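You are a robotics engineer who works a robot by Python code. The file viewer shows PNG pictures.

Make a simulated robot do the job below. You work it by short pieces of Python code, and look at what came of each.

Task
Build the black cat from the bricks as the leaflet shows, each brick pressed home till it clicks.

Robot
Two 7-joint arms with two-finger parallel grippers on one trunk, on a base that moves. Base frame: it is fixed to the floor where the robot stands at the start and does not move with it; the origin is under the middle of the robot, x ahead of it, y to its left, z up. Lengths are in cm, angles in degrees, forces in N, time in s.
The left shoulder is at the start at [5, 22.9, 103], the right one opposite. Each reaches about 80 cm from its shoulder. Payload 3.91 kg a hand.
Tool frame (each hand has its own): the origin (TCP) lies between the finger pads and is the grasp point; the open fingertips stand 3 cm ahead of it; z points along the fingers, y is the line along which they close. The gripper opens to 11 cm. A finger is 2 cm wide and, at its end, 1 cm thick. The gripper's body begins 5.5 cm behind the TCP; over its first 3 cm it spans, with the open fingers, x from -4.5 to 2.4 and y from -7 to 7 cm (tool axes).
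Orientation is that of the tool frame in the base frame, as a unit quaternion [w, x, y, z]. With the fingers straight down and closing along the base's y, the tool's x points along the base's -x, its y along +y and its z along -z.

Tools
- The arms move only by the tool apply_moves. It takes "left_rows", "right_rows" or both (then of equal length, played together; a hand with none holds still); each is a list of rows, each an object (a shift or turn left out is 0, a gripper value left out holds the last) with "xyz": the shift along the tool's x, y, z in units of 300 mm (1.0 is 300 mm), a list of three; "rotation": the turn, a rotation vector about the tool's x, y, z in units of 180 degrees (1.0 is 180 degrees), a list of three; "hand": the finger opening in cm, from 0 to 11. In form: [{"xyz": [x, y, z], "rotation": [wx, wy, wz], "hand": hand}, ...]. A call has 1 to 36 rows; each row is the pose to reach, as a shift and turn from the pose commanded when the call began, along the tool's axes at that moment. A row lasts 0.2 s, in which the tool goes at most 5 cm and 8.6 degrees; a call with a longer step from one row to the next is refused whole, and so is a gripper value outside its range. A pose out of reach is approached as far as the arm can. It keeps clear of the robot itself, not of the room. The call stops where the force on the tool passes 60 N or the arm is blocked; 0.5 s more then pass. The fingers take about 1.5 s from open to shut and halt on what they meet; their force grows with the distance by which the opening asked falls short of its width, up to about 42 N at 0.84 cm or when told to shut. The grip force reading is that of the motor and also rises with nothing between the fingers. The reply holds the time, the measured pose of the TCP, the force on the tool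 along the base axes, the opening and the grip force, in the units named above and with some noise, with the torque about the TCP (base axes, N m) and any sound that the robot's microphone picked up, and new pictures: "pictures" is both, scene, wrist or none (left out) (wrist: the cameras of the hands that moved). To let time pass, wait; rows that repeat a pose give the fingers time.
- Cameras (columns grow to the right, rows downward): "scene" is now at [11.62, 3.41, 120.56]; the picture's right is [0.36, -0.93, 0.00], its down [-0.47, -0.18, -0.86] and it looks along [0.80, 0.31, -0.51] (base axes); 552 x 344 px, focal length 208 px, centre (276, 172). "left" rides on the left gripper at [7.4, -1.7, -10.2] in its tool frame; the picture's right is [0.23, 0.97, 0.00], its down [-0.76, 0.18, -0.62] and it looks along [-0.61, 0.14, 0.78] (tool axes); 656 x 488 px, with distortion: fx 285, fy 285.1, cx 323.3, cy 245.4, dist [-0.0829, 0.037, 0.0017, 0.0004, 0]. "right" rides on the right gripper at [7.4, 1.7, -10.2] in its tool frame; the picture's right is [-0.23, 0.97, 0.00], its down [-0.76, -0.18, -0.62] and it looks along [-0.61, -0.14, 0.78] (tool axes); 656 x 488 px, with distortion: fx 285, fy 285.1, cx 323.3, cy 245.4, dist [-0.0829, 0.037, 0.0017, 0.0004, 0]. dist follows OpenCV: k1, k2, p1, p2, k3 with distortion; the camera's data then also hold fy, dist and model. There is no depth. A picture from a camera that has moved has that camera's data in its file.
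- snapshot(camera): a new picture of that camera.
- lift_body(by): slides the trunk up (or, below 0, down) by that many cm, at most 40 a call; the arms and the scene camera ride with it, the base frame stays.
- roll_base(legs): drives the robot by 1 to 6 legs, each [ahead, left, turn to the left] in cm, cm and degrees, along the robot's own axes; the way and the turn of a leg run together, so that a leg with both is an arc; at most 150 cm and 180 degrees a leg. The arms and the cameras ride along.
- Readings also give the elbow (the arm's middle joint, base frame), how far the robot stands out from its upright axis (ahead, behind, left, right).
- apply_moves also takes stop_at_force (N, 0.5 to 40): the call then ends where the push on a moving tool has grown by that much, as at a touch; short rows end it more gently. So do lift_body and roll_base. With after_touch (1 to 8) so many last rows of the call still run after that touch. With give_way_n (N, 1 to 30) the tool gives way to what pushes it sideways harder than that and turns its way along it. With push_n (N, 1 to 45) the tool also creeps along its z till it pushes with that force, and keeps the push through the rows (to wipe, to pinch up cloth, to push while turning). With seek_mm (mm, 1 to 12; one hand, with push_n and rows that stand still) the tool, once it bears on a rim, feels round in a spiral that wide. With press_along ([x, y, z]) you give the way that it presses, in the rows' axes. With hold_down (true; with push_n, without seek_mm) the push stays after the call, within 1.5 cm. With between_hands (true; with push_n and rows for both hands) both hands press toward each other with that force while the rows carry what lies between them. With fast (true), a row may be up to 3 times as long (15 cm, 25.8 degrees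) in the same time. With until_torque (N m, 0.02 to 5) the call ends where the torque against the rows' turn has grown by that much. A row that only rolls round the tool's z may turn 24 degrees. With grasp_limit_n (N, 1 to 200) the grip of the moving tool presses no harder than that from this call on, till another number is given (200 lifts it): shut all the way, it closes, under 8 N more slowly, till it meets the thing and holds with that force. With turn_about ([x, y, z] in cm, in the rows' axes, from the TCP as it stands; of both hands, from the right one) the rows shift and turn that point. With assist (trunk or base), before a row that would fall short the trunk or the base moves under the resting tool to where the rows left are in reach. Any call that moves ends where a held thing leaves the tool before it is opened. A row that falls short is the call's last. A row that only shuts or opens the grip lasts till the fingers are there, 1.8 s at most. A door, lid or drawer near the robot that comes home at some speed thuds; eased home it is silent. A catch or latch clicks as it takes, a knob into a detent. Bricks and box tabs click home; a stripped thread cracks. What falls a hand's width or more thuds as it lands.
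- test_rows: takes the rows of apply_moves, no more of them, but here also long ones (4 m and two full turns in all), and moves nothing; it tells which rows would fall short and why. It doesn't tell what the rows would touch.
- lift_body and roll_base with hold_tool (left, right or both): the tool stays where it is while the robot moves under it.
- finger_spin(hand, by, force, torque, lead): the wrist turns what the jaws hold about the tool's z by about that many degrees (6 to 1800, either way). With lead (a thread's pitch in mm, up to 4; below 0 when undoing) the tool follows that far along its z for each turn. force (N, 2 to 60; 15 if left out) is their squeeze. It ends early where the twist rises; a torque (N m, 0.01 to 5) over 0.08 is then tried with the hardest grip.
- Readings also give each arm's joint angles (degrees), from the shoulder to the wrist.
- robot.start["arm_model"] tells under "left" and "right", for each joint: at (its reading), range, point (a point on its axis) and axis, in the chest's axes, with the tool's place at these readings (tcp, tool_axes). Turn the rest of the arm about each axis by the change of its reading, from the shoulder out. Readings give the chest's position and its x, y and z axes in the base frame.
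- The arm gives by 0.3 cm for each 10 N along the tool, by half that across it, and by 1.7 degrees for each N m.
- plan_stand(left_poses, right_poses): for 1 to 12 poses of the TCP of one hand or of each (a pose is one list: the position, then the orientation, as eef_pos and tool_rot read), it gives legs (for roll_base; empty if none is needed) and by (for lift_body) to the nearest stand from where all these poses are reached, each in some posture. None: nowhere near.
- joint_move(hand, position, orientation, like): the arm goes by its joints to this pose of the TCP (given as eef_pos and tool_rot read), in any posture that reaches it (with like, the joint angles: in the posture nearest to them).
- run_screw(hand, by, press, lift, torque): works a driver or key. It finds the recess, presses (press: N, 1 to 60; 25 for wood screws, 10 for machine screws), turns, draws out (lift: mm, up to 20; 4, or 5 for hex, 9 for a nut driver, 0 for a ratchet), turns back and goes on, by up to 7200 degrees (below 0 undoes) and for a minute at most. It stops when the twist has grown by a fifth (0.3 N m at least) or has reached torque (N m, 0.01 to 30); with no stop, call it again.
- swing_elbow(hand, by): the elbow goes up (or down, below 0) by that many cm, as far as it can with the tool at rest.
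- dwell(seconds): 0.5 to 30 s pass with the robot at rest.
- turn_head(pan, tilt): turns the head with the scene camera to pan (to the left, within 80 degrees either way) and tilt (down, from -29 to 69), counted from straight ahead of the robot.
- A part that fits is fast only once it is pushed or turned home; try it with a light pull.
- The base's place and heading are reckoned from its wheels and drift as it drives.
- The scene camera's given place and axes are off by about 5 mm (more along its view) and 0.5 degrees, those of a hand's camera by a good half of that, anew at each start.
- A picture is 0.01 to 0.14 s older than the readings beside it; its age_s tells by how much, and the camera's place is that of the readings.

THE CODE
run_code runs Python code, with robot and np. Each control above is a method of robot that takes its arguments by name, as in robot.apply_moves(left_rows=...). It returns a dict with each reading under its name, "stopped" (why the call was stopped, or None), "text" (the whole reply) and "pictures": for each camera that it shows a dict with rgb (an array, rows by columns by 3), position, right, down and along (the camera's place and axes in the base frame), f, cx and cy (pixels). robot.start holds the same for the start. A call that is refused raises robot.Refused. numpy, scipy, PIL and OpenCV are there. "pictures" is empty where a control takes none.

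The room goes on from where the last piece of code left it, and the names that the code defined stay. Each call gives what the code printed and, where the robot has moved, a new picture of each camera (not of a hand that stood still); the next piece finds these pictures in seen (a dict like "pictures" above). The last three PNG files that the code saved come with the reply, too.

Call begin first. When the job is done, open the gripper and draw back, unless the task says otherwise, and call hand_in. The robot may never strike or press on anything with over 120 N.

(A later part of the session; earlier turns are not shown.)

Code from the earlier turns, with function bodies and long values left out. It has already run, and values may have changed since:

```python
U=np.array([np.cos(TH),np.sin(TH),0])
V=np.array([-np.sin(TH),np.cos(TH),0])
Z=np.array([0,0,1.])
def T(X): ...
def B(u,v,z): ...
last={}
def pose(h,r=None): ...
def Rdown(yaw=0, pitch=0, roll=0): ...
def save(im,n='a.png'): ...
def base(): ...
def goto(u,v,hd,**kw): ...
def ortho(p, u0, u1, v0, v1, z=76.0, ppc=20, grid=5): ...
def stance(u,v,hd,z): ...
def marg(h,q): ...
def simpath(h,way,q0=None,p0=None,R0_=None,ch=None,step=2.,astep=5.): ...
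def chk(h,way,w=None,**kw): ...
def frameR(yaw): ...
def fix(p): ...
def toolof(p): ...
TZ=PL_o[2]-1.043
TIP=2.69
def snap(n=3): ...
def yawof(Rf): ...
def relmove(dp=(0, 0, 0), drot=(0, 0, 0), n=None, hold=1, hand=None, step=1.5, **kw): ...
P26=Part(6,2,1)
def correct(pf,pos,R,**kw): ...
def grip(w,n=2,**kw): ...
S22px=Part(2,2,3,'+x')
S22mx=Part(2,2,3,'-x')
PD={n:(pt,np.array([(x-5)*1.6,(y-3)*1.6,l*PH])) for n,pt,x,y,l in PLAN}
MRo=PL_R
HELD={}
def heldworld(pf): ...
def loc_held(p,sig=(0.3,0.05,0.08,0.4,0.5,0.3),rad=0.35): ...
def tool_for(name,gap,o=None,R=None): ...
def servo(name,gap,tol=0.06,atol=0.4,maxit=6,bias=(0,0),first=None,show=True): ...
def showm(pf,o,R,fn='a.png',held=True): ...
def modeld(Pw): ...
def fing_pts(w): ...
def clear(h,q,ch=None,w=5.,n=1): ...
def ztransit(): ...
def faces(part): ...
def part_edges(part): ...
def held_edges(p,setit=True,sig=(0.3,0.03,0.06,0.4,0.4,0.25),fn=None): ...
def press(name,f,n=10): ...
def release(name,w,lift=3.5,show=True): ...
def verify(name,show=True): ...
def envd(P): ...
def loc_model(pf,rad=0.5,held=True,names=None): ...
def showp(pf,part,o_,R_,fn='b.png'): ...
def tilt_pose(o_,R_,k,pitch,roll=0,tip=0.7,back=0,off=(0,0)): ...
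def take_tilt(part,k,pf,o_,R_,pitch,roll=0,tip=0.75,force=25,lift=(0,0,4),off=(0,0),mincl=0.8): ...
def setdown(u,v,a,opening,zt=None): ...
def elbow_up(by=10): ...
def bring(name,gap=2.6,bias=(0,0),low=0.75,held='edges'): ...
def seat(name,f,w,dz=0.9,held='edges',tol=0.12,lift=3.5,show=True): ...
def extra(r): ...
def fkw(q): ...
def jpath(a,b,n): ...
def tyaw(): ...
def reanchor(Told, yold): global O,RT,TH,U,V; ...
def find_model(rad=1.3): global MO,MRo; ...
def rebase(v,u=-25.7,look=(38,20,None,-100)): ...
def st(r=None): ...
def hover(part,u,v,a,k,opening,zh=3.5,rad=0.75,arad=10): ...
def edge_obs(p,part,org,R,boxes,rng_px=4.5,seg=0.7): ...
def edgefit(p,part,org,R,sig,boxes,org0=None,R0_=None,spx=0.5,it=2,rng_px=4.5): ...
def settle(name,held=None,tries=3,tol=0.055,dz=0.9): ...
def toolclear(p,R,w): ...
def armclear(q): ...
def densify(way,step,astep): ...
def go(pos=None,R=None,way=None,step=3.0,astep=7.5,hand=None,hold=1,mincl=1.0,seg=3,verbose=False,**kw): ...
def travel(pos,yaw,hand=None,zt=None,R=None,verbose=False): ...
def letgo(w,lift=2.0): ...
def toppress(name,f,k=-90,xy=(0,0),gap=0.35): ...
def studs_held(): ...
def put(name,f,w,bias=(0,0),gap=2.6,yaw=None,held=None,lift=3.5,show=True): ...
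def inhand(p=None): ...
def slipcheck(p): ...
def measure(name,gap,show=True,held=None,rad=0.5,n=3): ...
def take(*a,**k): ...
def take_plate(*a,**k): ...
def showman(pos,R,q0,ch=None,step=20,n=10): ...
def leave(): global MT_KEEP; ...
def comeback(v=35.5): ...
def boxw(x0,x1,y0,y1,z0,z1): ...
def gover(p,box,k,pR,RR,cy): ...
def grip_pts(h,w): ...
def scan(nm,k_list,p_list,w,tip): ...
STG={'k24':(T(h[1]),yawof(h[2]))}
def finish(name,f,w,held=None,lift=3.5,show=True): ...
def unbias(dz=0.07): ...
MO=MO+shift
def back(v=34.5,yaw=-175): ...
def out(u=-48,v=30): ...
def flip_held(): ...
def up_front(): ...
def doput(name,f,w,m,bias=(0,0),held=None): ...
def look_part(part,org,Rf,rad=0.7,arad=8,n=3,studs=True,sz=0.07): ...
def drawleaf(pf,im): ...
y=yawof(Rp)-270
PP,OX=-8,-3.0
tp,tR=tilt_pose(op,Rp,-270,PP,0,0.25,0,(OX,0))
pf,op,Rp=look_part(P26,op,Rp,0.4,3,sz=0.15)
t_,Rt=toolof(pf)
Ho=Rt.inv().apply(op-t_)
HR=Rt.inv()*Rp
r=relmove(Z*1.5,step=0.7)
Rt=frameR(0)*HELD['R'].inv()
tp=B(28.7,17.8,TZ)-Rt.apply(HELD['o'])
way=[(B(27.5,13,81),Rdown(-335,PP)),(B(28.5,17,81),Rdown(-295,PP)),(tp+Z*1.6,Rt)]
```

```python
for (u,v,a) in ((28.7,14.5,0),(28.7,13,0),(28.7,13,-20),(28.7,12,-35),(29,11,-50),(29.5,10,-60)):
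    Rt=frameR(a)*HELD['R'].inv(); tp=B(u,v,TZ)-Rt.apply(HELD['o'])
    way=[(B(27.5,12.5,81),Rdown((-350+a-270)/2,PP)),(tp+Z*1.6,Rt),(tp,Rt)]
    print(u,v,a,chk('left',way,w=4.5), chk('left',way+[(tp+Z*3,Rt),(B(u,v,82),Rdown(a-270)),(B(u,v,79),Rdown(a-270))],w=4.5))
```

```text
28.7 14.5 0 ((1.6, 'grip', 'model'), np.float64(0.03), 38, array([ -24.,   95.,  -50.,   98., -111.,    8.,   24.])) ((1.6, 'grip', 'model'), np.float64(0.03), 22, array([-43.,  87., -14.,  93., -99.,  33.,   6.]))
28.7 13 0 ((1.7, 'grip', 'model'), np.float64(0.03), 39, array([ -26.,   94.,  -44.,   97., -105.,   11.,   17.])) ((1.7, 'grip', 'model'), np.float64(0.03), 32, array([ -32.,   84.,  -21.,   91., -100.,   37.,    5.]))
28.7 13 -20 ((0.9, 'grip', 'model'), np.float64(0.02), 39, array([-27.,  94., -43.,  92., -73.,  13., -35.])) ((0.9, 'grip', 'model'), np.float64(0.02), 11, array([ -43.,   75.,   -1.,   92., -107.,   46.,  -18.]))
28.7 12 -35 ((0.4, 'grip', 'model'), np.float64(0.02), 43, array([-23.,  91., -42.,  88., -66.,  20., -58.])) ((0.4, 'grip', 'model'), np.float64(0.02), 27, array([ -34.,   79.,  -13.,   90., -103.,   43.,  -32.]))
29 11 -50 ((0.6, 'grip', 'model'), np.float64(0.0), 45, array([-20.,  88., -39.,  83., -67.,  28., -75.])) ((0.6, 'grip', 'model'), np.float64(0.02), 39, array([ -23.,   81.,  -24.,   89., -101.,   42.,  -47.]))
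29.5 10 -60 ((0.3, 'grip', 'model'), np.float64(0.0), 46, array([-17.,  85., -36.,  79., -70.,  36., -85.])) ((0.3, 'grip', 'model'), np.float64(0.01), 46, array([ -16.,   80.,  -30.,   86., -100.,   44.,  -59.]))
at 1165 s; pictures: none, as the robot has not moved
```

```python
u,v,a=28.5,13,0
Rt=frameR(a)*HELD['R'].inv(); tp=B(u,v,TZ)-Rt.apply(HELD['o'])
way=[(B(26.5,12.5,81),Rdown(-325,PP)),(B(27.5,14,81),Rdown(-295,PP)),(tp+Z*1.3,Rt)]
c=chk('left',way+[(tp,Rt)],w=4.5); print(c); assert c[0][0]>1.5
go(way=way,step=1.5,astep=6,verbose=True)
held_edges(snap(),sig=(0.2,0.1,0.2,1,2,1),fn='b.png')
r=relmove(-Z*2.0,n=12,hold=0,stop_at_force=2.5); st(); assert r['stopped']
r=grip(4.4,2); extra(r); HELD.clear()
r=relmove(Z*3.2,step=1.2); extra(r)
go(B(u,v,82.3),Rdown(-270),step=1.5); st()
h=look_part(P26,B(u,v,TZ),frameR(0),rad=0.7,arad=5); showp(h[0],P26,h[1],h[2],'a.png')
```

```text
((1.8, 'grip', 'model'), np.float64(0.03), 40, array([ -25.,   94.,  -45.,   97., -107.,   12.,   19.]))
T [26.03 12.23 80.94] F [1.2, 0.1, 0.2] w 3.13 q [-20, 92, -39, 96, -82, 28, -69] elb [29.0, 29.0, 126.0] (3.3, 'wrist', 'leaf')
T [26.71 12.86 80.89] F [0.0, 0.4, -0.3] w 3.13 q [-21, 93, -40, 96, -81, 23, -54] elb [29.0, 29.0, 126.0] (3.3, 'wrist', 'leaf')
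T [27.32 13.66 81.01] F [0.4, -0.3, -0.3] w 3.13 q [-23, 96, -42, 98, -84, 18, -32] elb [28.0, 28.0, 127.0] (3.1, 'wrist', 'leaf')
T [27.99 14.87 80.88] F [-0.3, 0.2, -0.3] w 3.13 q [-26, 97, -44, 99, -93, 13, -7] elb [29.0, 28.0, 128.0] (3.0, 'wrist', 'leaf')
T [28.5  16.18 80.56] F [0.5, 0.8, -0.6] w 3.13 q [-24, 97, -48, 100, -108, 11, 22] elb [29.0, 28.0, 128.0] (2.9, 'grip', 'model')
held(edges) [2.75  0.011 3.41 ] [-0.022  0.378  0.11 ] n 15 e 0.09
STOPPED stopped in row 10 (left hand): the force on the tool changed by as much as was asked; the commanded pose now lies on the row's line, as far along as the tool got
T [28.41 16.11 79.08] F [0.0, 0.4, 0.3] w 3.13 q [-23, 94, -47, 97, -109, 12, 21] elb [28.0, 29.0, 126.0] (1.9, 'grip', 'model')
T [28.7  12.81 82.23] F [-0.2, 0.3, -0.1] w 4.38 q [-28, 95, -31, 97, -92, 30, 7] elb [29.0, 28.0, 127.0] (3.0, 'grip', 'model')
part [28.47 12.8  76.3 ] -0.0 ncc 0.71 | edges [28.53 12.82 76.3 ] -0.2 21 0.39
at 1176 s; pictures: scene, left, b.png, a.png
```

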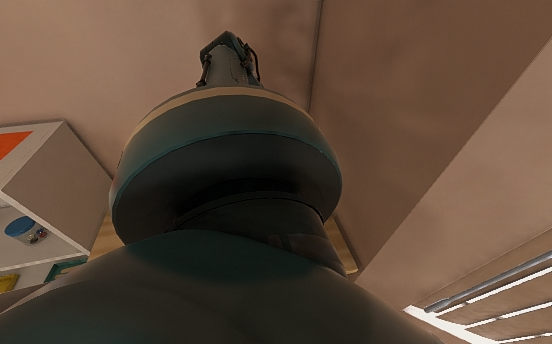

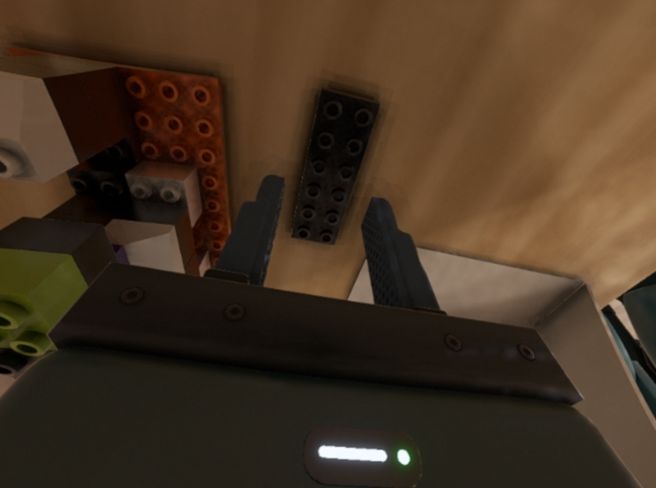

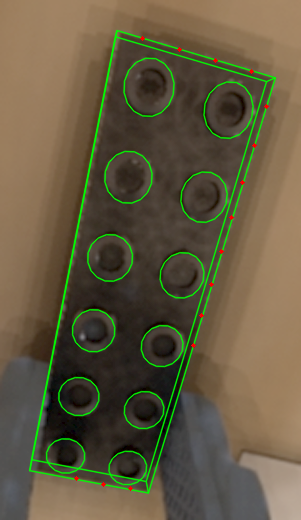

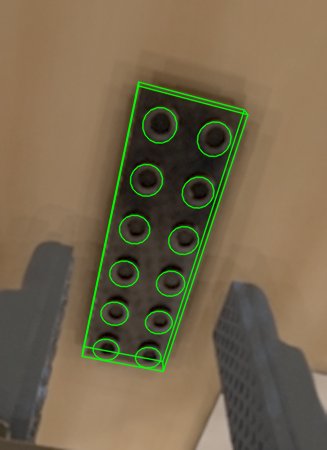

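```python
take_plate(P26,-270,*h,tip=0.08,lift=4.0); unbias(0.05)
print(HELD['o'],last['left_gripper_width'],last['left_grasp_force'])
go(way=[(B(28.8,13,88),Rdown(-270)),(B(30.5,13.5,94),Rdown(-270))],step=2); st()
tp,tR=tool_for('p26',2.6); print(T(tp),yawof(MRo))
travel(tp,yawof(MRo)-270,R=tR); st()
m=measure('p26',2.6,show=True,rad=0.7)
```

```text
((2.1, 'grip', 'model'), np.float64(0.0), 38, array([ -26.,   84.,  -27.,   91., -100.,   37.,    5.]))
corr [-0.235  0.012 -2.171] [ 0.062 -0.093 -0.17 ]
part [28.38 12.83 76.3 ] -0.2 ncc 0.72 | edges [28.43 12.85 76.3 ] -0.4 20 0.39
corr [-0.013  0.052 -0.758] [ 0.095 -0.107 -0.204]
STOPPED stopped in row 5 (left hand): the force on the tool changed by as much as was asked; the commanded pose now lies on the row's line, as far along as the tool got
T [28.36 13.16 79.06] F [0.7, -0.1, -0.3] w 4.38 q [-26, 86, -29, 92, -100, 35, 6] elb [28.0, 30.0, 122.0] (2.3, 'grip', 'model')
touch z 0.07028438529077619
T [28.41 12.97 79.17] F [-0.6, -0.8, 0.1] w 4.38 q [-26, 86, -29, 92, -100, 35, 6] elb [29.0, 30.0, 123.0] (2.4, 'grip', 'model')
part [28.41 13.03 76.3 ] -0.1 ncc 0.70 | edges [28.44 13.03 76.29] -0.2 21 0.39
rise 0.13497333257191713
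in tool [ 0.063 -0.052  2.93 ] [ 0.131 -0.115  0.172]
held(edges) [0.054 0.026 2.925] [ 0.002 -0.035  0.096] n 17 e 0.50
T [28.36 13.15 83.14] F [-0.2, 0.7, 0.0] w 3.09 q [-28, 98, -33, 99, -91, 29, 8] elb [28.0, 27.0, 129.0] (2.9, 'wrist', 'leaf')
held(edges) [0.06  0.03  2.921] [ 0.005 -0.063  0.053] n 17 e 0.09
[0.089 0.023 2.871] 3.09 20.3
T [30.69 13.48 93.77] F [-1.2, 0.1, 0.1] w 3.09 q [-9, 118, -53, 107, -63, 28, -12] elb [26.0, 27.0, 139.0] (3.7, 'grip', 'leaf')
[38.985 18.642 92.65 ] 5.193937574576905
T [39.1  18.64 92.82] F [-0.4, 0.2, 0.0] w 3.09 q [7, 112, -72, 91, -47, 32, -36] elb [27.0, 31.0, 136.0] (10.5, 'grip', 'bwall')
model [39.16  16.982 76.973] yaw 5.24 n 10/13 e 0.11
  >> p26 offset [0.16  0.099 2.666] rot [-0.3  -0.14  0.05]
at 1188 s; pictures: scene, left, b.png, a.png
```

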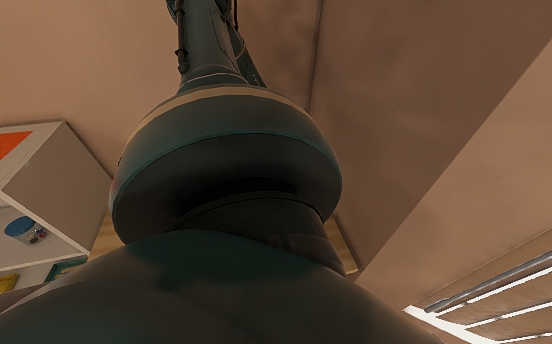

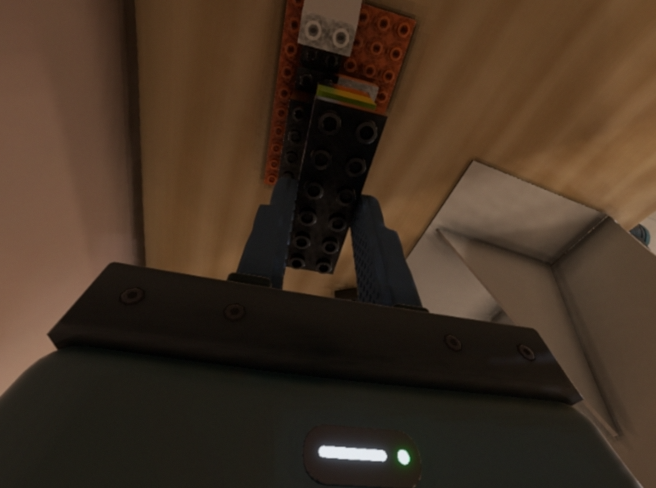

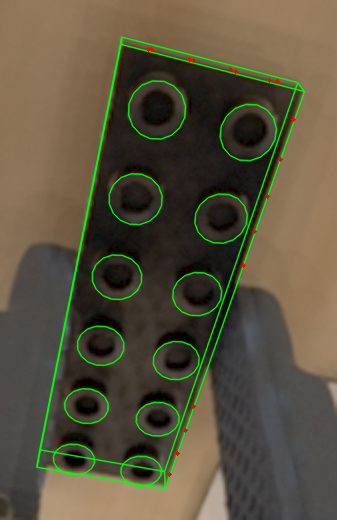

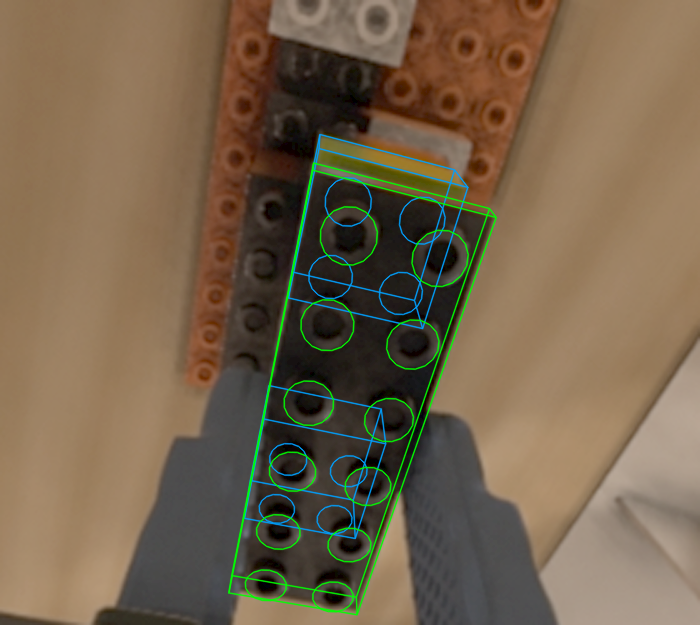

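```python
m=servo('p26',0.75,first=m,tol=0.08,maxit=3,show=False)
m=settle('p26'); d,dr=m[3],m[4]
showm(*m[:3])
```

```text
model [39.275 17.028 77.026] yaw 5.18 n 11/14 e 0.11
  >> p26 offset [0.045 0.099 0.861] rot [-0.23 -0.13 -0.01]
model [39.255 17.215 76.941] yaw 5.22 n 11/15 e 0.17
  >> p26 offset [0.027 0.122 0.851] rot [0.35 0.2  0.02]
model [39.14  17.057 77.028] yaw 5.14 n 10/12 e 0.10
  >> p26 offset [0.164 0.079 0.878] rot [ 0.19 -0.26  0.  ]
STOPPED stopped in row 7 (left hand): the force on the tool changed by as much as was asked; the commanded pose now lies on the row's line, as far along as the tool got
model [39.175 17.078 76.975] yaw 5.21 n 10/12 e 0.12
  >> p26 offset [0.036 0.064 0.371] rot [ 0.24 -0.11  0.04]
STOPPED stopped in row 5 (left hand): the force on the tool changed by as much as was asked; the commanded pose now lies on the row's line, as far along as the tool got
model [39.244 16.951 77.09 ] yaw 5.45 n 10/12 e 0.13
  >> p26 offset [-0.066 -0.01   0.252] rot [ 0.25 -0.17 -0.19]
STOPPED stopped in row 5 (left hand): the force on the tool changed by as much as was asked; the commanded pose now lies on the row's line, as far along as the tool got
model [39.192 17.008 76.976] yaw 5.48 n 11/14 e 0.08
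  >> p26 offset [-0.053 -0.01   0.247] rot [ 0.27 -0.03 -0.01]
T [39.03 18.76 90.28] F [-0.6, -0.6, 3.2] w 3.09 q [5, 109, -71, 89, -50, 30, -34] elb [28.0, 30.0, 134.0] (8.4, 'grip', 'model')
at 1201 s; pictures: scene, left, a.png
```

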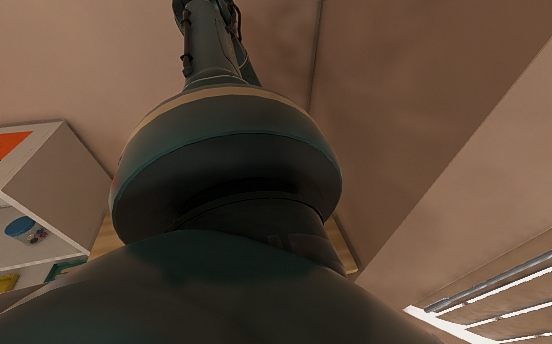

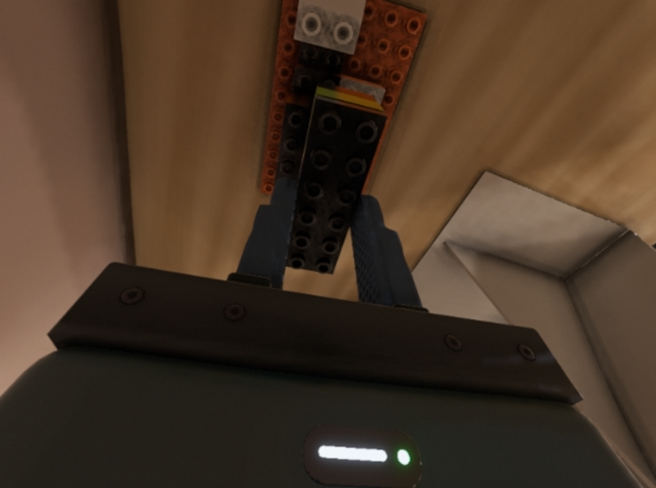

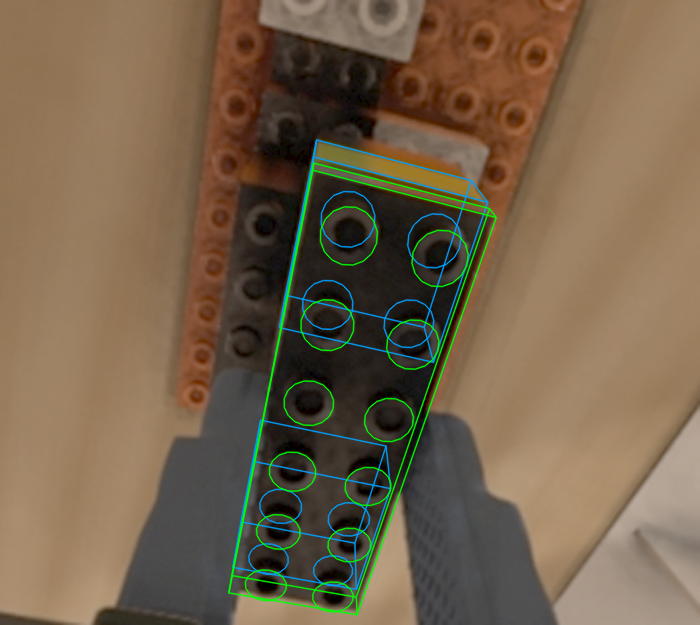

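```python
print(finish('p26',42,4.4))
```

```text
grip 40.2
T [39.04 18.58 89.91] F [-6.6, 3.5, 40.9] w 3.05 q [4, 107, -70, 88, -50, 30, -33] elb [28.0, 30.0, 134.0] (7.8, 'grip', 'model')
  * ['heard: click']
  !! part shifted in hand [-0.082  0.006 -0.   ]
model [39.207 16.939 76.966] yaw 5.51 n 10/12 e 0.12
  >> p26 offset [-0.044 -0.008 -0.077] rot [ 0.7  -0.16  0.07]
unload [-1.09, 0.51, 5.54] [-0.4, -0.3, 1.9] None
T [39.17 18.72 93.23] F [-0.3, 0.0, -0.5] w 4.47 q [6, 113, -72, 92, -48, 32, -35] elb [27.0, 31.0, 137.0] (10.6, 'grip', 'rwall')
model [39.33  16.788 77.007] yaw 5.59 n 11/15 e 0.17
  verify p26 [ 0.     0.001 -0.066] [-0.007 -0.035 -0.042] 13 0.02
True
at 1210 s; pictures: scene, left, a.png
```

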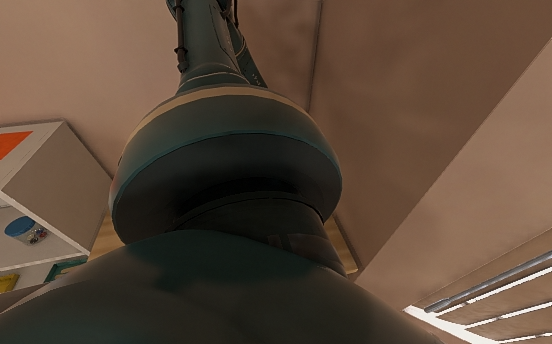

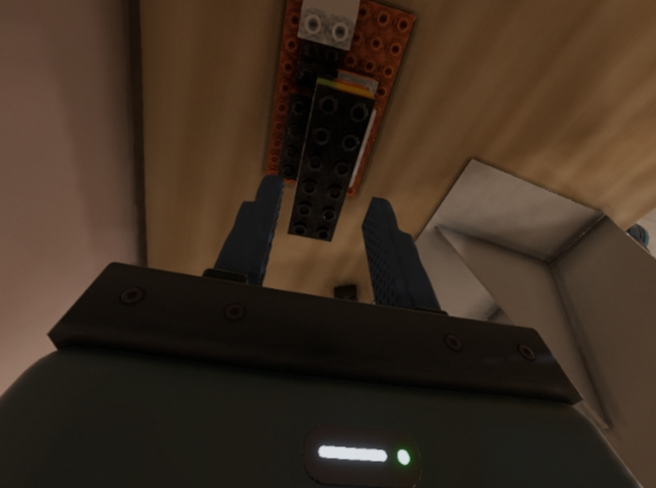

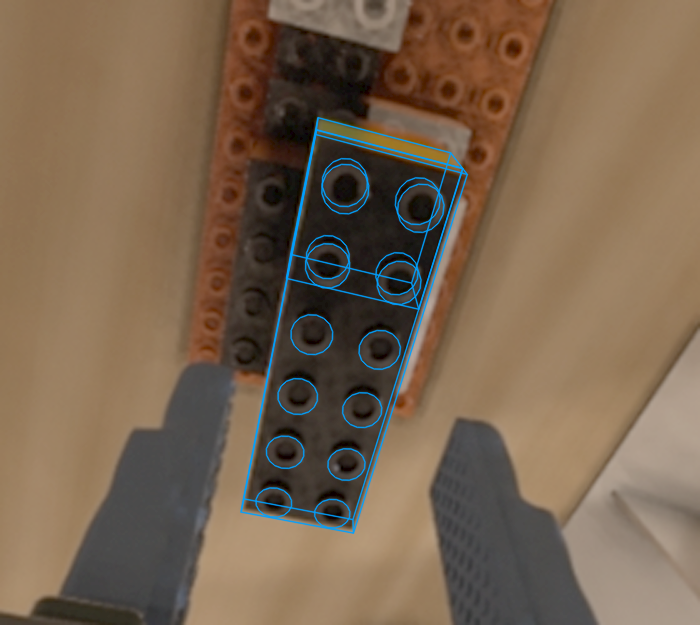

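```python
print(S22px.studs,S22mx.studs, PD['ear1'][0] is S22px, PD['ear2'][0] is S22mx)
go(way=[(B(39,19,95),Rdown(-265)),(B(38,32,95),Rdown(-250)),(B(36,38,92),Rdown(-240))]); st()
pf=fix(snap()); save(ortho(pf,22,40,32,56,z=TZ+1.0,ppc=28),'a.png')
```

```text
[[-0.8 -0.8]
 [-0.8  0.8]] [[ 0.8 -0.8]
 [ 0.8  0.8]] True True
T [36.18 38.3  91.84] F [1.0, -0.1, 0.3] w 4.47 q [34, 122, -119, 99, -27, 20, -51] elb [24.0, 39.0, 138.0] (8.8, 'grip', 'leaf')
at 1213 s; pictures: scene, left, a.png
```

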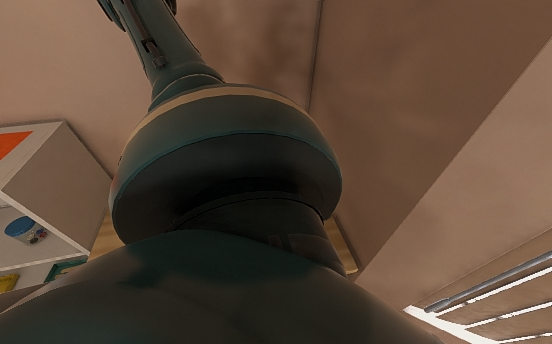

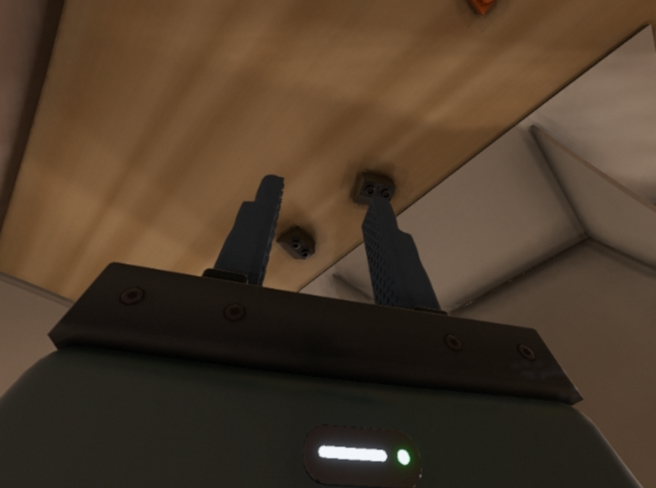

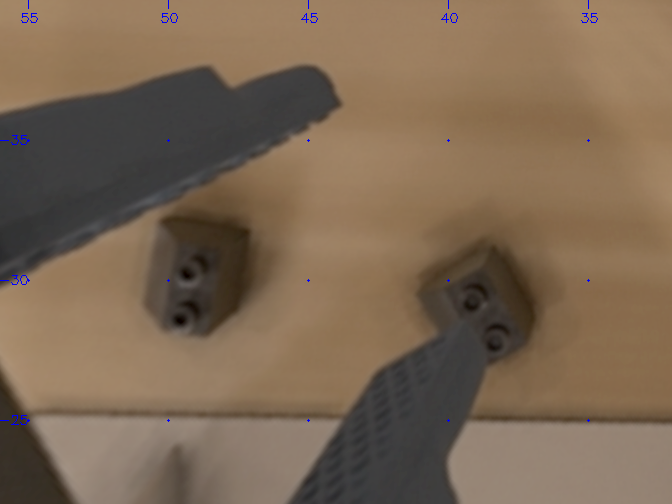

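```python
pf,oA,RA=look_part(S22mx,B(29,39.2,TZ),frameR(28),rad=0.7,arad=8); showp(pf,S22mx,oA,RA,'a.png')
pf,oB,RB=look_part(S22mx,B(30.3,49.2,TZ),frameR(-8),rad=0.7,arad=8); showp(pf,S22mx,oB,RB,'b.png')
p0,R0_=pose('left'); bu,bv=base()[0]; hd=base()[1]
for nm,(o_,R_) in (('A',(oA,RA)),('B',(oB,RB))):
  for k in (-90,-270):
    y=yawof(R_)+k
    for sv in (bv,42,50,58):
        ch=stance(bu,sv,hd,126.3); s=sv-bv
        way=[(p0+V*s,Rdown((y-240)/2)),(o_+Z*16+U*6,Rdown(y)),(o_+Z*9+U*0.5,Rdown(y)),(o_+Z*(TIP+0.3),Rdown(y))]
        o=simpath('left',way,p0=p0+V*s,R0_=R0_,ch=ch)
        print(nm,k,round(sv),min(clear('left',q,ch,4.5) for q,e in o),round(max(e for q,e in o),2),round(min(marg('left',q) for q,e in o)),o[-1][0].round())
```

```text
part [28.71 39.16 76.3 ] 28.9 ncc 0.66 | edges [28.76 39.13 76.3 ] 30.0 17 0.12
part [30.15 49.37 76.3 ] -8.9 ncc 0.66 | edges [30.19 49.36 76.3 ] -9.5 29 0.18
A -90 35 (3.0, 'wrist', 'leaf') 0.06 1 [  47.  100. -145.   98.   98.    8.   13.]
A -90 42 (3.0, 'wrist', 'leaf') 0.02 25 [  34.   99. -121.  100.   41.   -4.   74.]
A -90 50 (3.0, 'wrist', 'leaf') 0.01 12 [-54. 103. -34.  99.  42.  -3.  88.]
A -90 58 (3.0, 'wrist', 'leaf') 1.55 1 [-65. 112. -20.  96. -31.   5. 171.]
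A -270 35 (3.0, 'wrist', 'leaf') 0.64 5 [  43.   99. -142.   98.  -82.   -9.   14.]
A -270 42 (3.0, 'wrist', 'leaf') 0.01 25 [  4.  97. -96. 100. -29.  -3. -32.]
A -270 50 (3.0, 'wrist', 'leaf') 0.01 5 [-61. 105. -30.  99. -38.  -2. -10.]
A -270 58 (3.0, 'wrist', 'leaf') 0.03 3 [-63. 101.  -9.  94. -88.  17.  38.]
B -90 35 (2.1, 'fing', 'prop2') 0.03 1 [  17.   85. -146.   86.   94.   38.   -9.]
B -90 42 (2.1, 'fing', 'prop2') 0.02 1 [  39.   96. -146.   93.   85.   17.  -10.]
B -90 50 (2.2, 'fing', 'prop2') 0.02 18 [  39.   99. -129.   97.   35.    0.   38.]
B -90 58 (2.1, 'fing', 'prop2') 0.02 19 [-47. 101. -43.  97.  24.   0.  63.]
B -270 35 (2.7, 'fore', 'leaf') 1.53 1 [  92.  146. -146.   86.  -88.   37.  -70.]
B -270 42 (2.9, 'fing', 'prop2') 1.45 1 [  41.   98. -144.   92.   64.   14. -171.]
B -270 50 (2.1, 'fing', 'prop2') 0.03 18 [  39.   99. -129.   97.  -44.   -0.  -63.]
B -270 58 (2.2, 'fing', 'prop2') 0.03 23 [-42. 100. -46.  97. -81.   1. -13.]
at 1213 s; pictures: a.png, b.png
```

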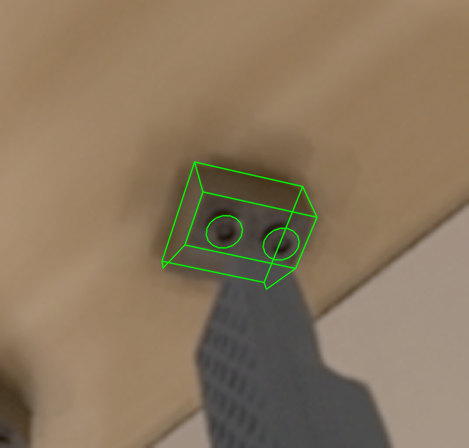

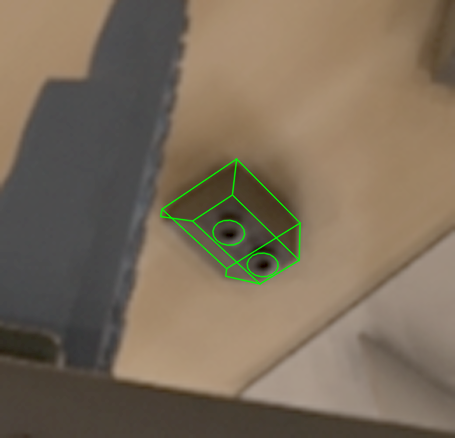

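```python
for su in (-29,-32):
 for sv in (47,51):
  for sz in (126.3,121):
   ch=stance(su,sv,hd,sz); s=V*(sv-bv)+U*(su-bu)+Z*(sz-126.3); L=[]
   for nm,(o_,R_) in (('A',(oA,RA)),('B',(oB,RB))):
    for k in (-90,-270):
        y=yawof(R_)+k
        way=[(B(36,44,92),Rdown((y-240)/2)),(o_+Z*16+U*6,Rdown(y)),(o_+Z*9+U*0.5,Rdown(y)),(o_+Z*(TIP+0.3),Rdown(y))]
        o=simpath('left',way,p0=p0+s,R0_=R0_,ch=ch)[4:]
        L.append('%s%d arm%.1f e%.1f m%d q6 %d'%(nm,k,min(a[0] for q,e in o for a in clear('left',q,ch,4.5,n=60) if a[1] in('upper','elbow','fore')),max(e for q,e in o),min(marg('left',q) for q,e in o),o[-1][0][5]))
   print(su,sv,sz,' | '.join(L))
```

```text
-29 47 126.3 A-90 arm3.1 e0.0 m17 q6 4 | A-270 arm3.2 e0.0 m30 q6 5 | B-90 arm4.3 e0.0 m20 q6 10 | B-270 arm4.2 e0.0 m1 q6 7
-29 47 121 A-90 arm3.0 e0.0 m17 q6 6 | A-270 arm3.0 e0.0 m21 q6 6 | B-90 arm4.1 e0.0 m22 q6 10 | B-270 arm3.8 e0.0 m16 q6 11
-29 51 126.3 A-90 arm3.0 e0.0 m1 q6 5 | A-270 arm3.2 e0.0 m30 q6 10 | B-90 arm4.3 e0.0 m28 q6 7 | B-270 arm4.2 e0.0 m12 q6 7
-29 51 121 A-90 arm2.8 e0.0 m14 q6 7 | A-270 arm3.0 e0.0 m23 q6 8 | B-90 arm4.1 e0.0 m22 q6 8 | B-270 arm4.0 e0.0 m19 q6 10
-32 47 126.3 A-90 arm2.5 e0.0 m13 q6 9 | A-270 arm2.6 e0.0 m32 q6 11 | B-90 arm3.6 e0.0 m28 q6 16 | B-270 arm3.5 e0.0 m1 q6 13
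-32 47 121 A-90 arm2.3 e0.0 m20 q6 12 | A-270 arm2.4 e0.0 m24 q6 12 | B-90 arm3.4 e0.0 m25 q6 16 | B-270 arm3.1 e0.0 m14 q6 16
-32 51 126.3 A-90 arm2.5 e0.0 m2 q6 10 | A-270 arm2.5 e0.0 m31 q6 16 | B-90 arm3.6 e0.0 m28 q6 12 | B-270 arm3.5 e0.0 m6 q6 12
-32 51 121 A-90 arm2.2 e0.0 m17 q6 13 | A-270 arm2.4 e0.0 m25 q6 15 | B-90 arm3.5 e0.0 m25 q6 14 | B-270 arm3.3 e0.0 m22 q6 15
at 1213 s; pictures: none, as the robot has not moved
```

```python
go(way=[(B(41,32,94),Rdown(-170))]); st()
TA,TB=T(oA),T(oB); keep=(T(MO),yawof(MRo))
c=min(clear('left',last['left_joint angles'],stance(uu,vv,hd,last['chest position'][2]),4.5) for uu,vv in zip(np.linspace(bu,-30,8),np.linspace(bv,48,8))); print(c); assert c[0]>3
r=goto(-30,48,base()[1]); assert not r['stopped']; st()
go(B(35,47,92),Rdown(-100)); st()
pf,oB,RB=look_part(S22mx,oB,RB,rad=1.2,arad=6); showp(pf,S22mx,oB,RB,'b.png'); print(T(oB)-TB)
save(ortho(pf,20,40,32,56,z=TZ,ppc=28),'a.png')
```

```text
T [40.92 31.99 94.03] F [-0.9, -0.3, 0.9] w 4.47 q [5, 118, -94, 92, -2, 26, 9] elb [26.0, 32.0, 139.0] (5.6, 'grip', 'bwall')
(5.6, 'grip', 'bwall')
base (array([-29.859,  48.225]), np.float64(-89.09678123300334)) None
T [36.4  45.54 94.01] F [0.4, 0.3, 0.3] w 4.47 q [5, 118, -94, 92, -2, 26, 9] elb [21.0, 45.0, 139.0] (10.3, 'grip', 'bwall')
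T [35.12 47.05 92.15] F [-0.7, 0.6, -0.6] w 4.47 q [-9, 116, -91, 93, 24, 24, 56] elb [22.0, 42.0, 138.0] (7.7, 'grip', 'leaf')
part [30.1  49.44 76.3 ] -10.4 ncc 0.73 | edges [30.14 49.45 76.29] -10.2 20 0.25
[-0.059  0.095 -0.008]
at 1223 s; pictures: scene, right, left, b.png, a.png
```

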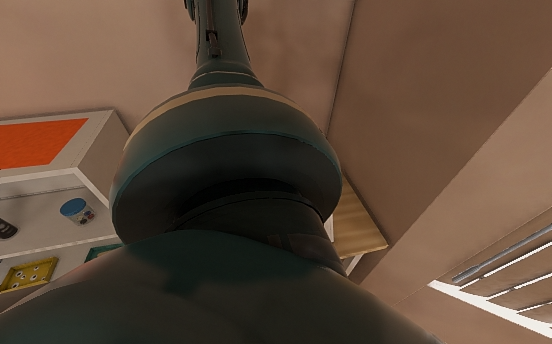

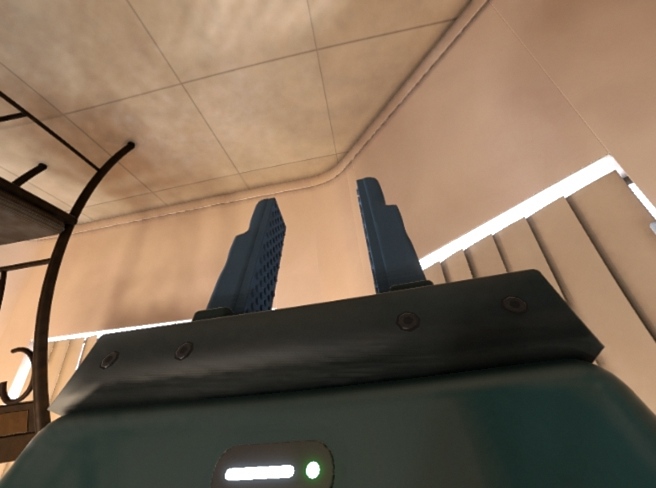

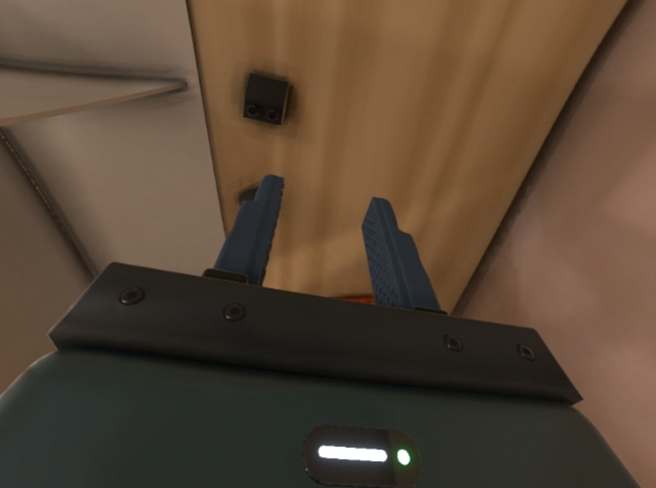

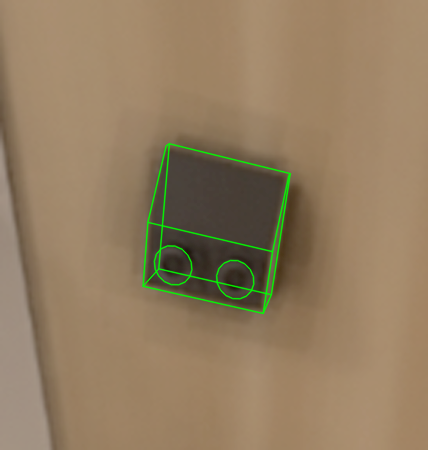

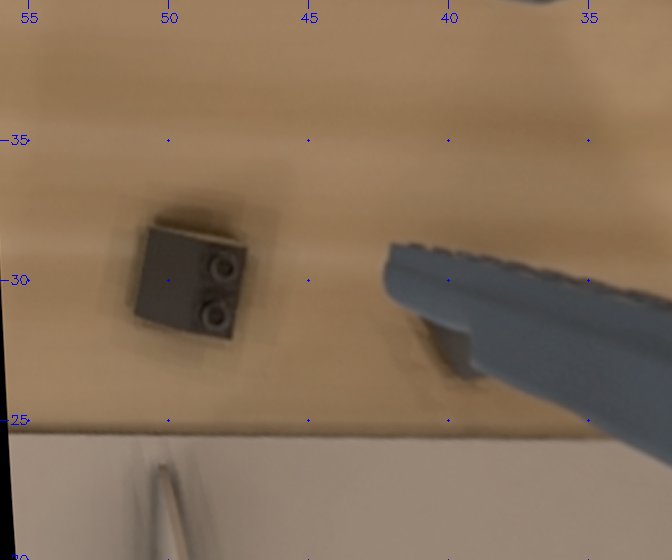

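```python
y=yawof(RB)-90
go(way=[(oB+Z*11+U*2,Rdown(y)),(oB+Z*(TIP+3.8),Rdown(y))],step=2); st(); print(armclear(last['left_joint angles']))
h=look_part(S22mx,oB,RB,rad=0.6,arad=5)
take(S22mx,-90,*h,tip=0.3,studs=True,off=(0.15,0)); print(HELD['o'],last['left_gripper_width'])
setdown(41,36,0,4.5,zt=83.5)
h=look_part(S22mx,B(41,36,TZ),frameR(0)); showp(h[0],S22mx,h[1],h[2],'a.png'); STG['ear']=(T(h[1]),yawof(h[2]))
```

```text
T [30.13 49.34 82.9 ] F [0.3, 0.0, -0.6] w 4.47 q [8, 102, -106, 93, 35, 12, 41] elb [24.0, 45.0, 131.0] (3.4, 'fing', 'prop2')
(4.8, 'fore', 'leaf')
part [30.18 49.43 76.3 ] -8.7 ncc 0.54 | edges [30.21 49.45 76.27] -10.2 20 0.24
((2.1, 'fing', 'prop2'), np.float64(0.01), 35, array([  14.,   96., -112.,   87.,   42.,   11.,   35.]))
corr [-0.04  -0.16  -3.179] [-0.073 -0.413 -0.121]
part [30.09 49.43 76.3 ] -8.4 ncc 0.53 | edges [30.11 49.48 76.3 ] -9.9 20 0.22
corr [-0.231 -0.109 -0.445] [-0.045 -0.024  0.197]
T [30.05 49.12 79.18] F [-0.5, -0.7, 0.5] w 4.47 q [14, 96, -111, 88, 43, 11, 35] elb [24.0, 45.0, 127.0] (2.0, 'fing', 'prop2')
part [30.04 49.41 76.3 ] -9.1 ncc 0.56 | edges [30.04 49.4  76.29] -10.3 16 0.23
in tool [0.297 0.017 2.873] [ 0.065 -0.078  0.198]
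held(edges) [0.286 0.008 2.892] [-0.012 -0.05  -0.009] n 10 e 0.18
T [30.08 49.28 83.09] F [-0.1, -0.1, 0.4] w 3.1 q [9, 103, -105, 94, 36, 11, 40] elb [24.0, 46.0, 131.0] (3.9, 'wrist', 'leaf')
held(edges) [0.276 0.011 2.892] [-0.011 -0.037 -0.005] n 11 e 0.07
[0.276 0.011 2.892] 3.1
T [40.9  35.83 80.16] F [-0.6, 0.6, -1.1] w 3.1 q [-38, 84, -27, 57, -45, 37, 122] elb [24.0, 45.0, 122.0] (8.0, 'grip', 'model')
STOPPED stopped in row 7 (left hand): the force on the tool changed by as much as was asked; the commanded pose now lies on the row's line, as far along as the tool got
T [40.89 35.77 79.13] F [-0.2, 0.2, -0.5] w 3.1 q [-33, 82, -28, 55, -50, 39, 124] elb [24.0, 46.0, 121.0] (7.6, 'upper', 'prop2')
part [40.92 36.02 76.3 ] -0.9 ncc 0.52 | edges [40.87 36.06 76.27] -0.2 17 0.23
at 1239 s; pictures: scene, left, b.png, a.png
```

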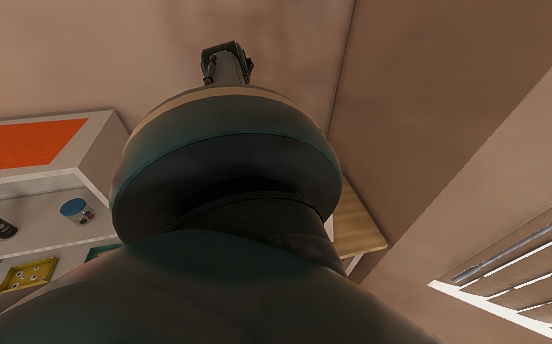

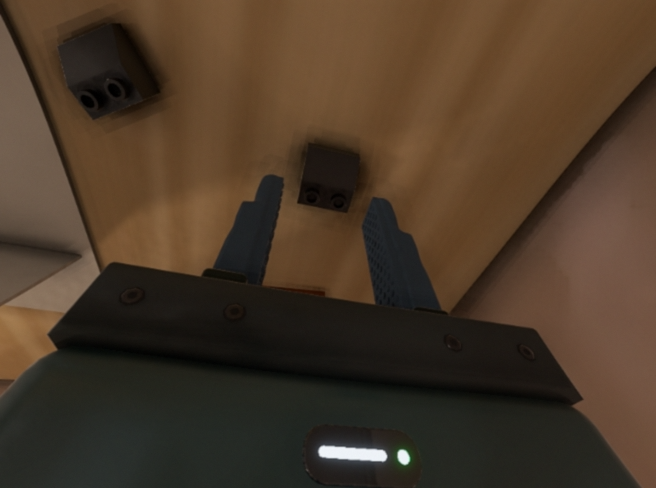

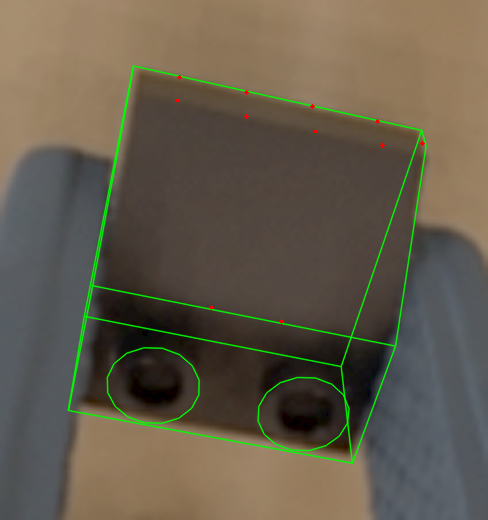

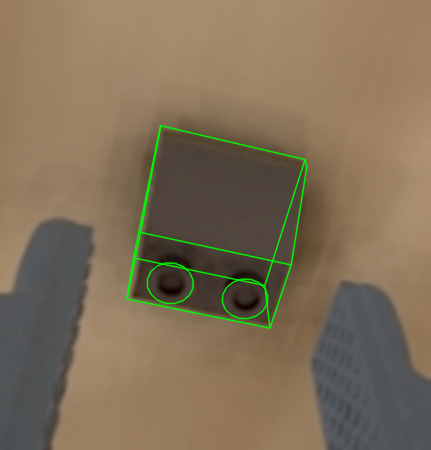

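```python
pf,oA,RA=look_part(S22mx,oA,RA,rad=0.7,arad=6)
go(B(37,39,88),Rdown(-90)); st(); elbow_up(4)
for k in (-90,-270):
    y=yawof(RA)+k
    way=[(B(37,39,89),Rdown(y)),(oA+Z*11+U*2,Rdown(y)),(oA+Z*(TIP+0.3),Rdown(y))]
    o=simpath('left',way); print(k,min(armclear(q) for q,e in o),chk('left',way,w=4.5))
```

```text
part [28.81 39.16 76.3 ] 30.0 ncc 0.78 | edges [28.82 39.17 76.27] 29.7 22 0.53
T [36.97 38.8  88.07] F [-1.1, -0.3, -0.1] w 4.51 q [-27, 109, -65, 83, 7, 24, 90] elb [23.0, 39.0, 134.0] (10.8, 'grip', 'leaf')
elbow [ 22.774  39.492 133.82 ] -> [ 22.99   39.404 133.47 ]
T [37.02 38.8  88.03] F [0.0, 0.0, 0.1] w 4.51 q [-27, 109, -65, 83, 7, 24, 91] elb [23.0, 39.0, 133.0] (10.9, 'grip', 'leaf')
-90 (3.0, 'fore', 'leaf') ((3.0, 'fore', 'leaf'), np.float64(0.02), 13, array([-53., 101., -38.,  91.,  11.,   6., 117.]))
-270 (3.1, 'fore', 'leaf') ((3.1, 'fore', 'leaf'), np.float64(0.02), 37, array([-14.,  97., -69.,  91., -52.,   9.,  -7.]))
at 1241 s; pictures: scene, left
```

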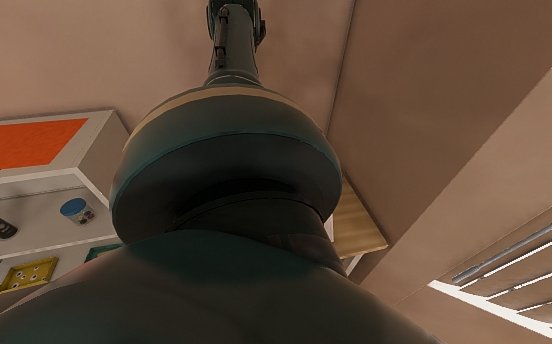

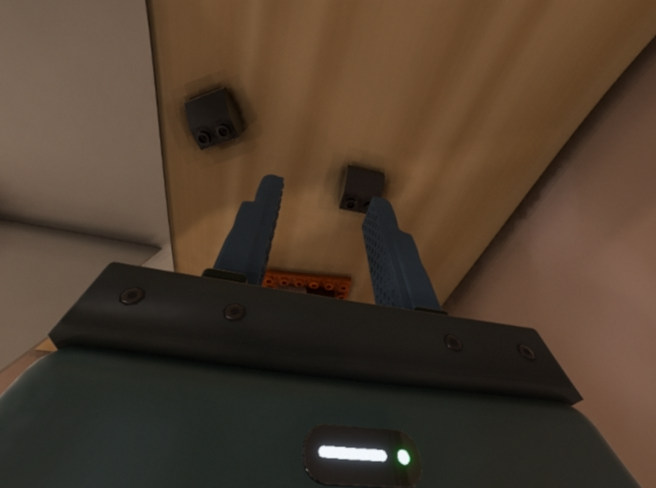

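```python
y=yawof(RA)-270
go(way=[(B(37,39,89),Rdown(-165)),(B(37,39,89),Rdown(y))]); st()
go(way=[(oA+Z*11+U*2,Rdown(y)),(oA+Z*(TIP+3.8),Rdown(y))],step=2); st(); print(armclear(last['left_joint angles']))
h=look_part(S22mx,oA,RA,rad=0.6,arad=5); showp(h[0],S22mx,h[1],h[2],'a.png')
take(S22mx,-270,*h,tip=0.3,studs=True,off=(0.15,0)); print(HELD['o'],HELD.get('ref'),last['left_gripper_width'])
```

```text
T [36.98 39.07 89.01] F [0.3, -0.7, 0.9] w 4.51 q [11, 108, -87, 84, -31, 27, -32] elb [23.0, 45.0, 134.0] (10.2, 'grip', 'leaf')
T [28.87 39.14 82.91] F [-0.3, 0.9, 0.1] w 4.51 q [-10, 103, -73, 97, -44, 9, -14] elb [24.0, 43.0, 131.0] (2.7, 'wrist', 'leaf')
(3.5, 'fore', 'leaf')
part [28.71 39.31 76.3 ] 29.1 ncc 0.60 | edges [28.78 39.29 76.3 ] 29.6 21 0.12
((3.1, 'fore', 'leaf'), np.float64(0.01), 47, array([-17.,  97., -66.,  91., -50.,   9.,  -9.]))
corr [-0.122  0.113 -3.181] [ 0.215 -0.052 -0.352]
part [28.68 39.38 76.3 ] 29.4 ncc 0.52 | edges [28.73 39.35 76.32] 29.7 24 0.15
corr [ 0.193 -0.013 -0.402] [-0.451 -0.025 -0.205]
T [28.78 39.03 79.33] F [0.1, 0.3, -0.1] w 4.51 q [-18, 96, -65, 91, -50, 9, -8] elb [24.0, 43.0, 127.0] (3.0, 'fore', 'leaf')
part [28.78 39.2  76.3 ] 28.8 ncc 0.48 | edges [28.81 39.2  76.28] 29.7 20 0.18
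in tool [-0.362 -0.039  2.873] [ 0.138 -0.202 -0.338]
held(edges) [-0.378  0.012  2.888] [-0.02   0.053 -0.008] n 13 e 0.18
T [28.85 38.96 83.58] F [0.5, 0.0, -0.7] w 3.12 q [-9, 104, -74, 97, -42, 9, -16] elb [23.0, 43.0, 132.0] (2.8, 'wrist', 'leaf')
held(edges) [-0.403  0.009  2.909] [-0.018 -0.114 -0.011] n 16 e 0.23
[-0.403  0.009  2.909] [ 0.197 -0.162  0.001] 3.12
at 1256 s; pictures: scene, left, a.png, b.png
```

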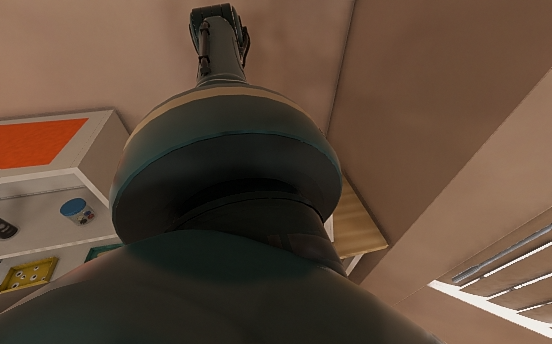

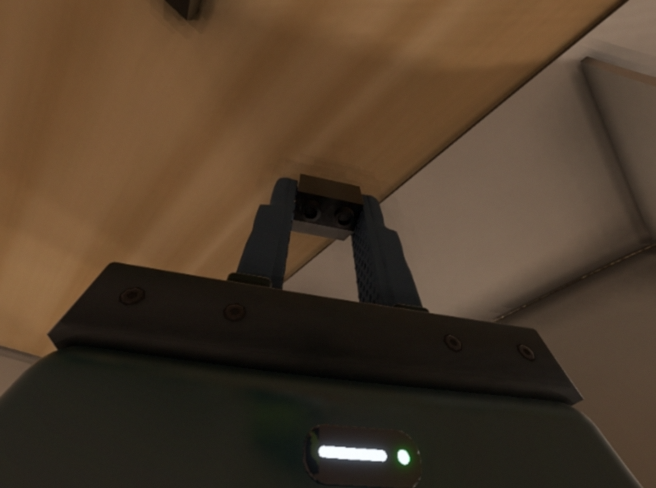

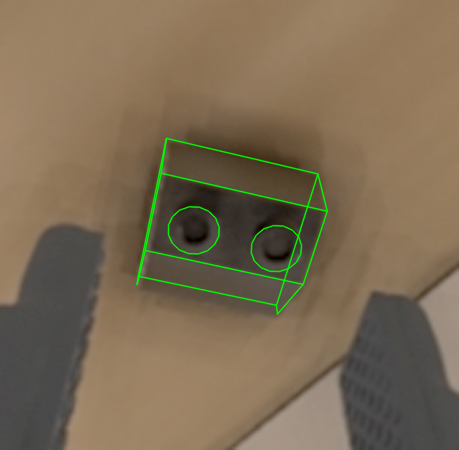

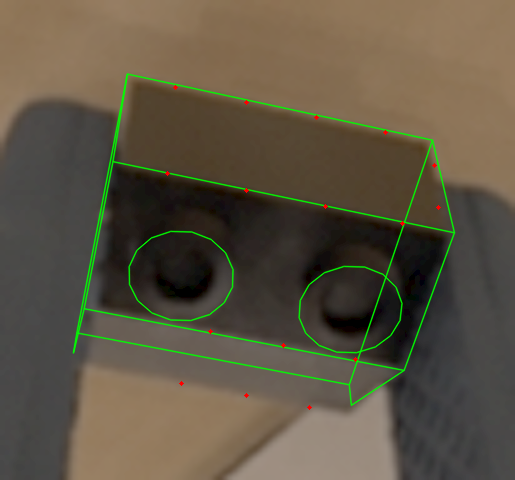

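```python
_slip=slipcheck
def slipcheck(p): pass
HELD.pop('ref',None)
go(way=[(oA+Z*11+U*2,Rdown(y)),(B(36,44,96),Rdown(-265))],step=2); st()
bu,bv=base()[0]
c=min(clear('left',last['left_joint angles'],stance(uu,vv,hd,last['chest position'][2]),4.5) for uu,vv in zip(np.linspace(bu,-25.8,8),np.linspace(bv,34.8,8))); print(c); assert c[0]>3
r=goto(-25.8,34.8,base()[1]); assert not r['stopped']; st()
go(B(39,18,96.5),Rdown(-265)); st()
find_model(); reanchor(*keep); print(base())
held_edges(snap(),fn='b.png')
```

```text
T [36.11 43.7  95.97] F [-0.1, -0.4, 0.2] w 3.12 q [24, 122, -98, 94, -35, 32, -59] elb [21.0, 50.0, 140.0] (8.8, 'grip', 'leaf')
(8.9, 'grip', 'leaf')
base (array([-25.847,  35.128]), np.float64(-89.19678123300334)) None
T [39.92 30.28 95.95] F [-0.2, -0.8, -0.3] w 3.12 q [24, 122, -98, 94, -35, 31, -59] elb [24.0, 37.0, 140.0] (9.8, 'grip', 'bwall')
T [39.12 18.03 96.51] F [0.3, 0.4, -0.2] w 3.12 q [6, 117, -68, 92, -45, 36, -36] elb [25.0, 31.0, 139.0] (9.9, 'grip', 'rwall')
coarse shift [-0.045  0.029  0.   ] -0.4463098786433166 0.78 0.61 9
model [39.28  16.823 77.01 ] yaw 5.28 n 15/20 e 0.13
(array([-25.882,  34.705]), np.float64(-88.8852193976684))
held(edges) [-0.399  0.007  2.901] [-0.036 -0.087 -0.004] n 15 e 0.16
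at 1263 s; pictures: scene, right, left, c.png, b.png
```

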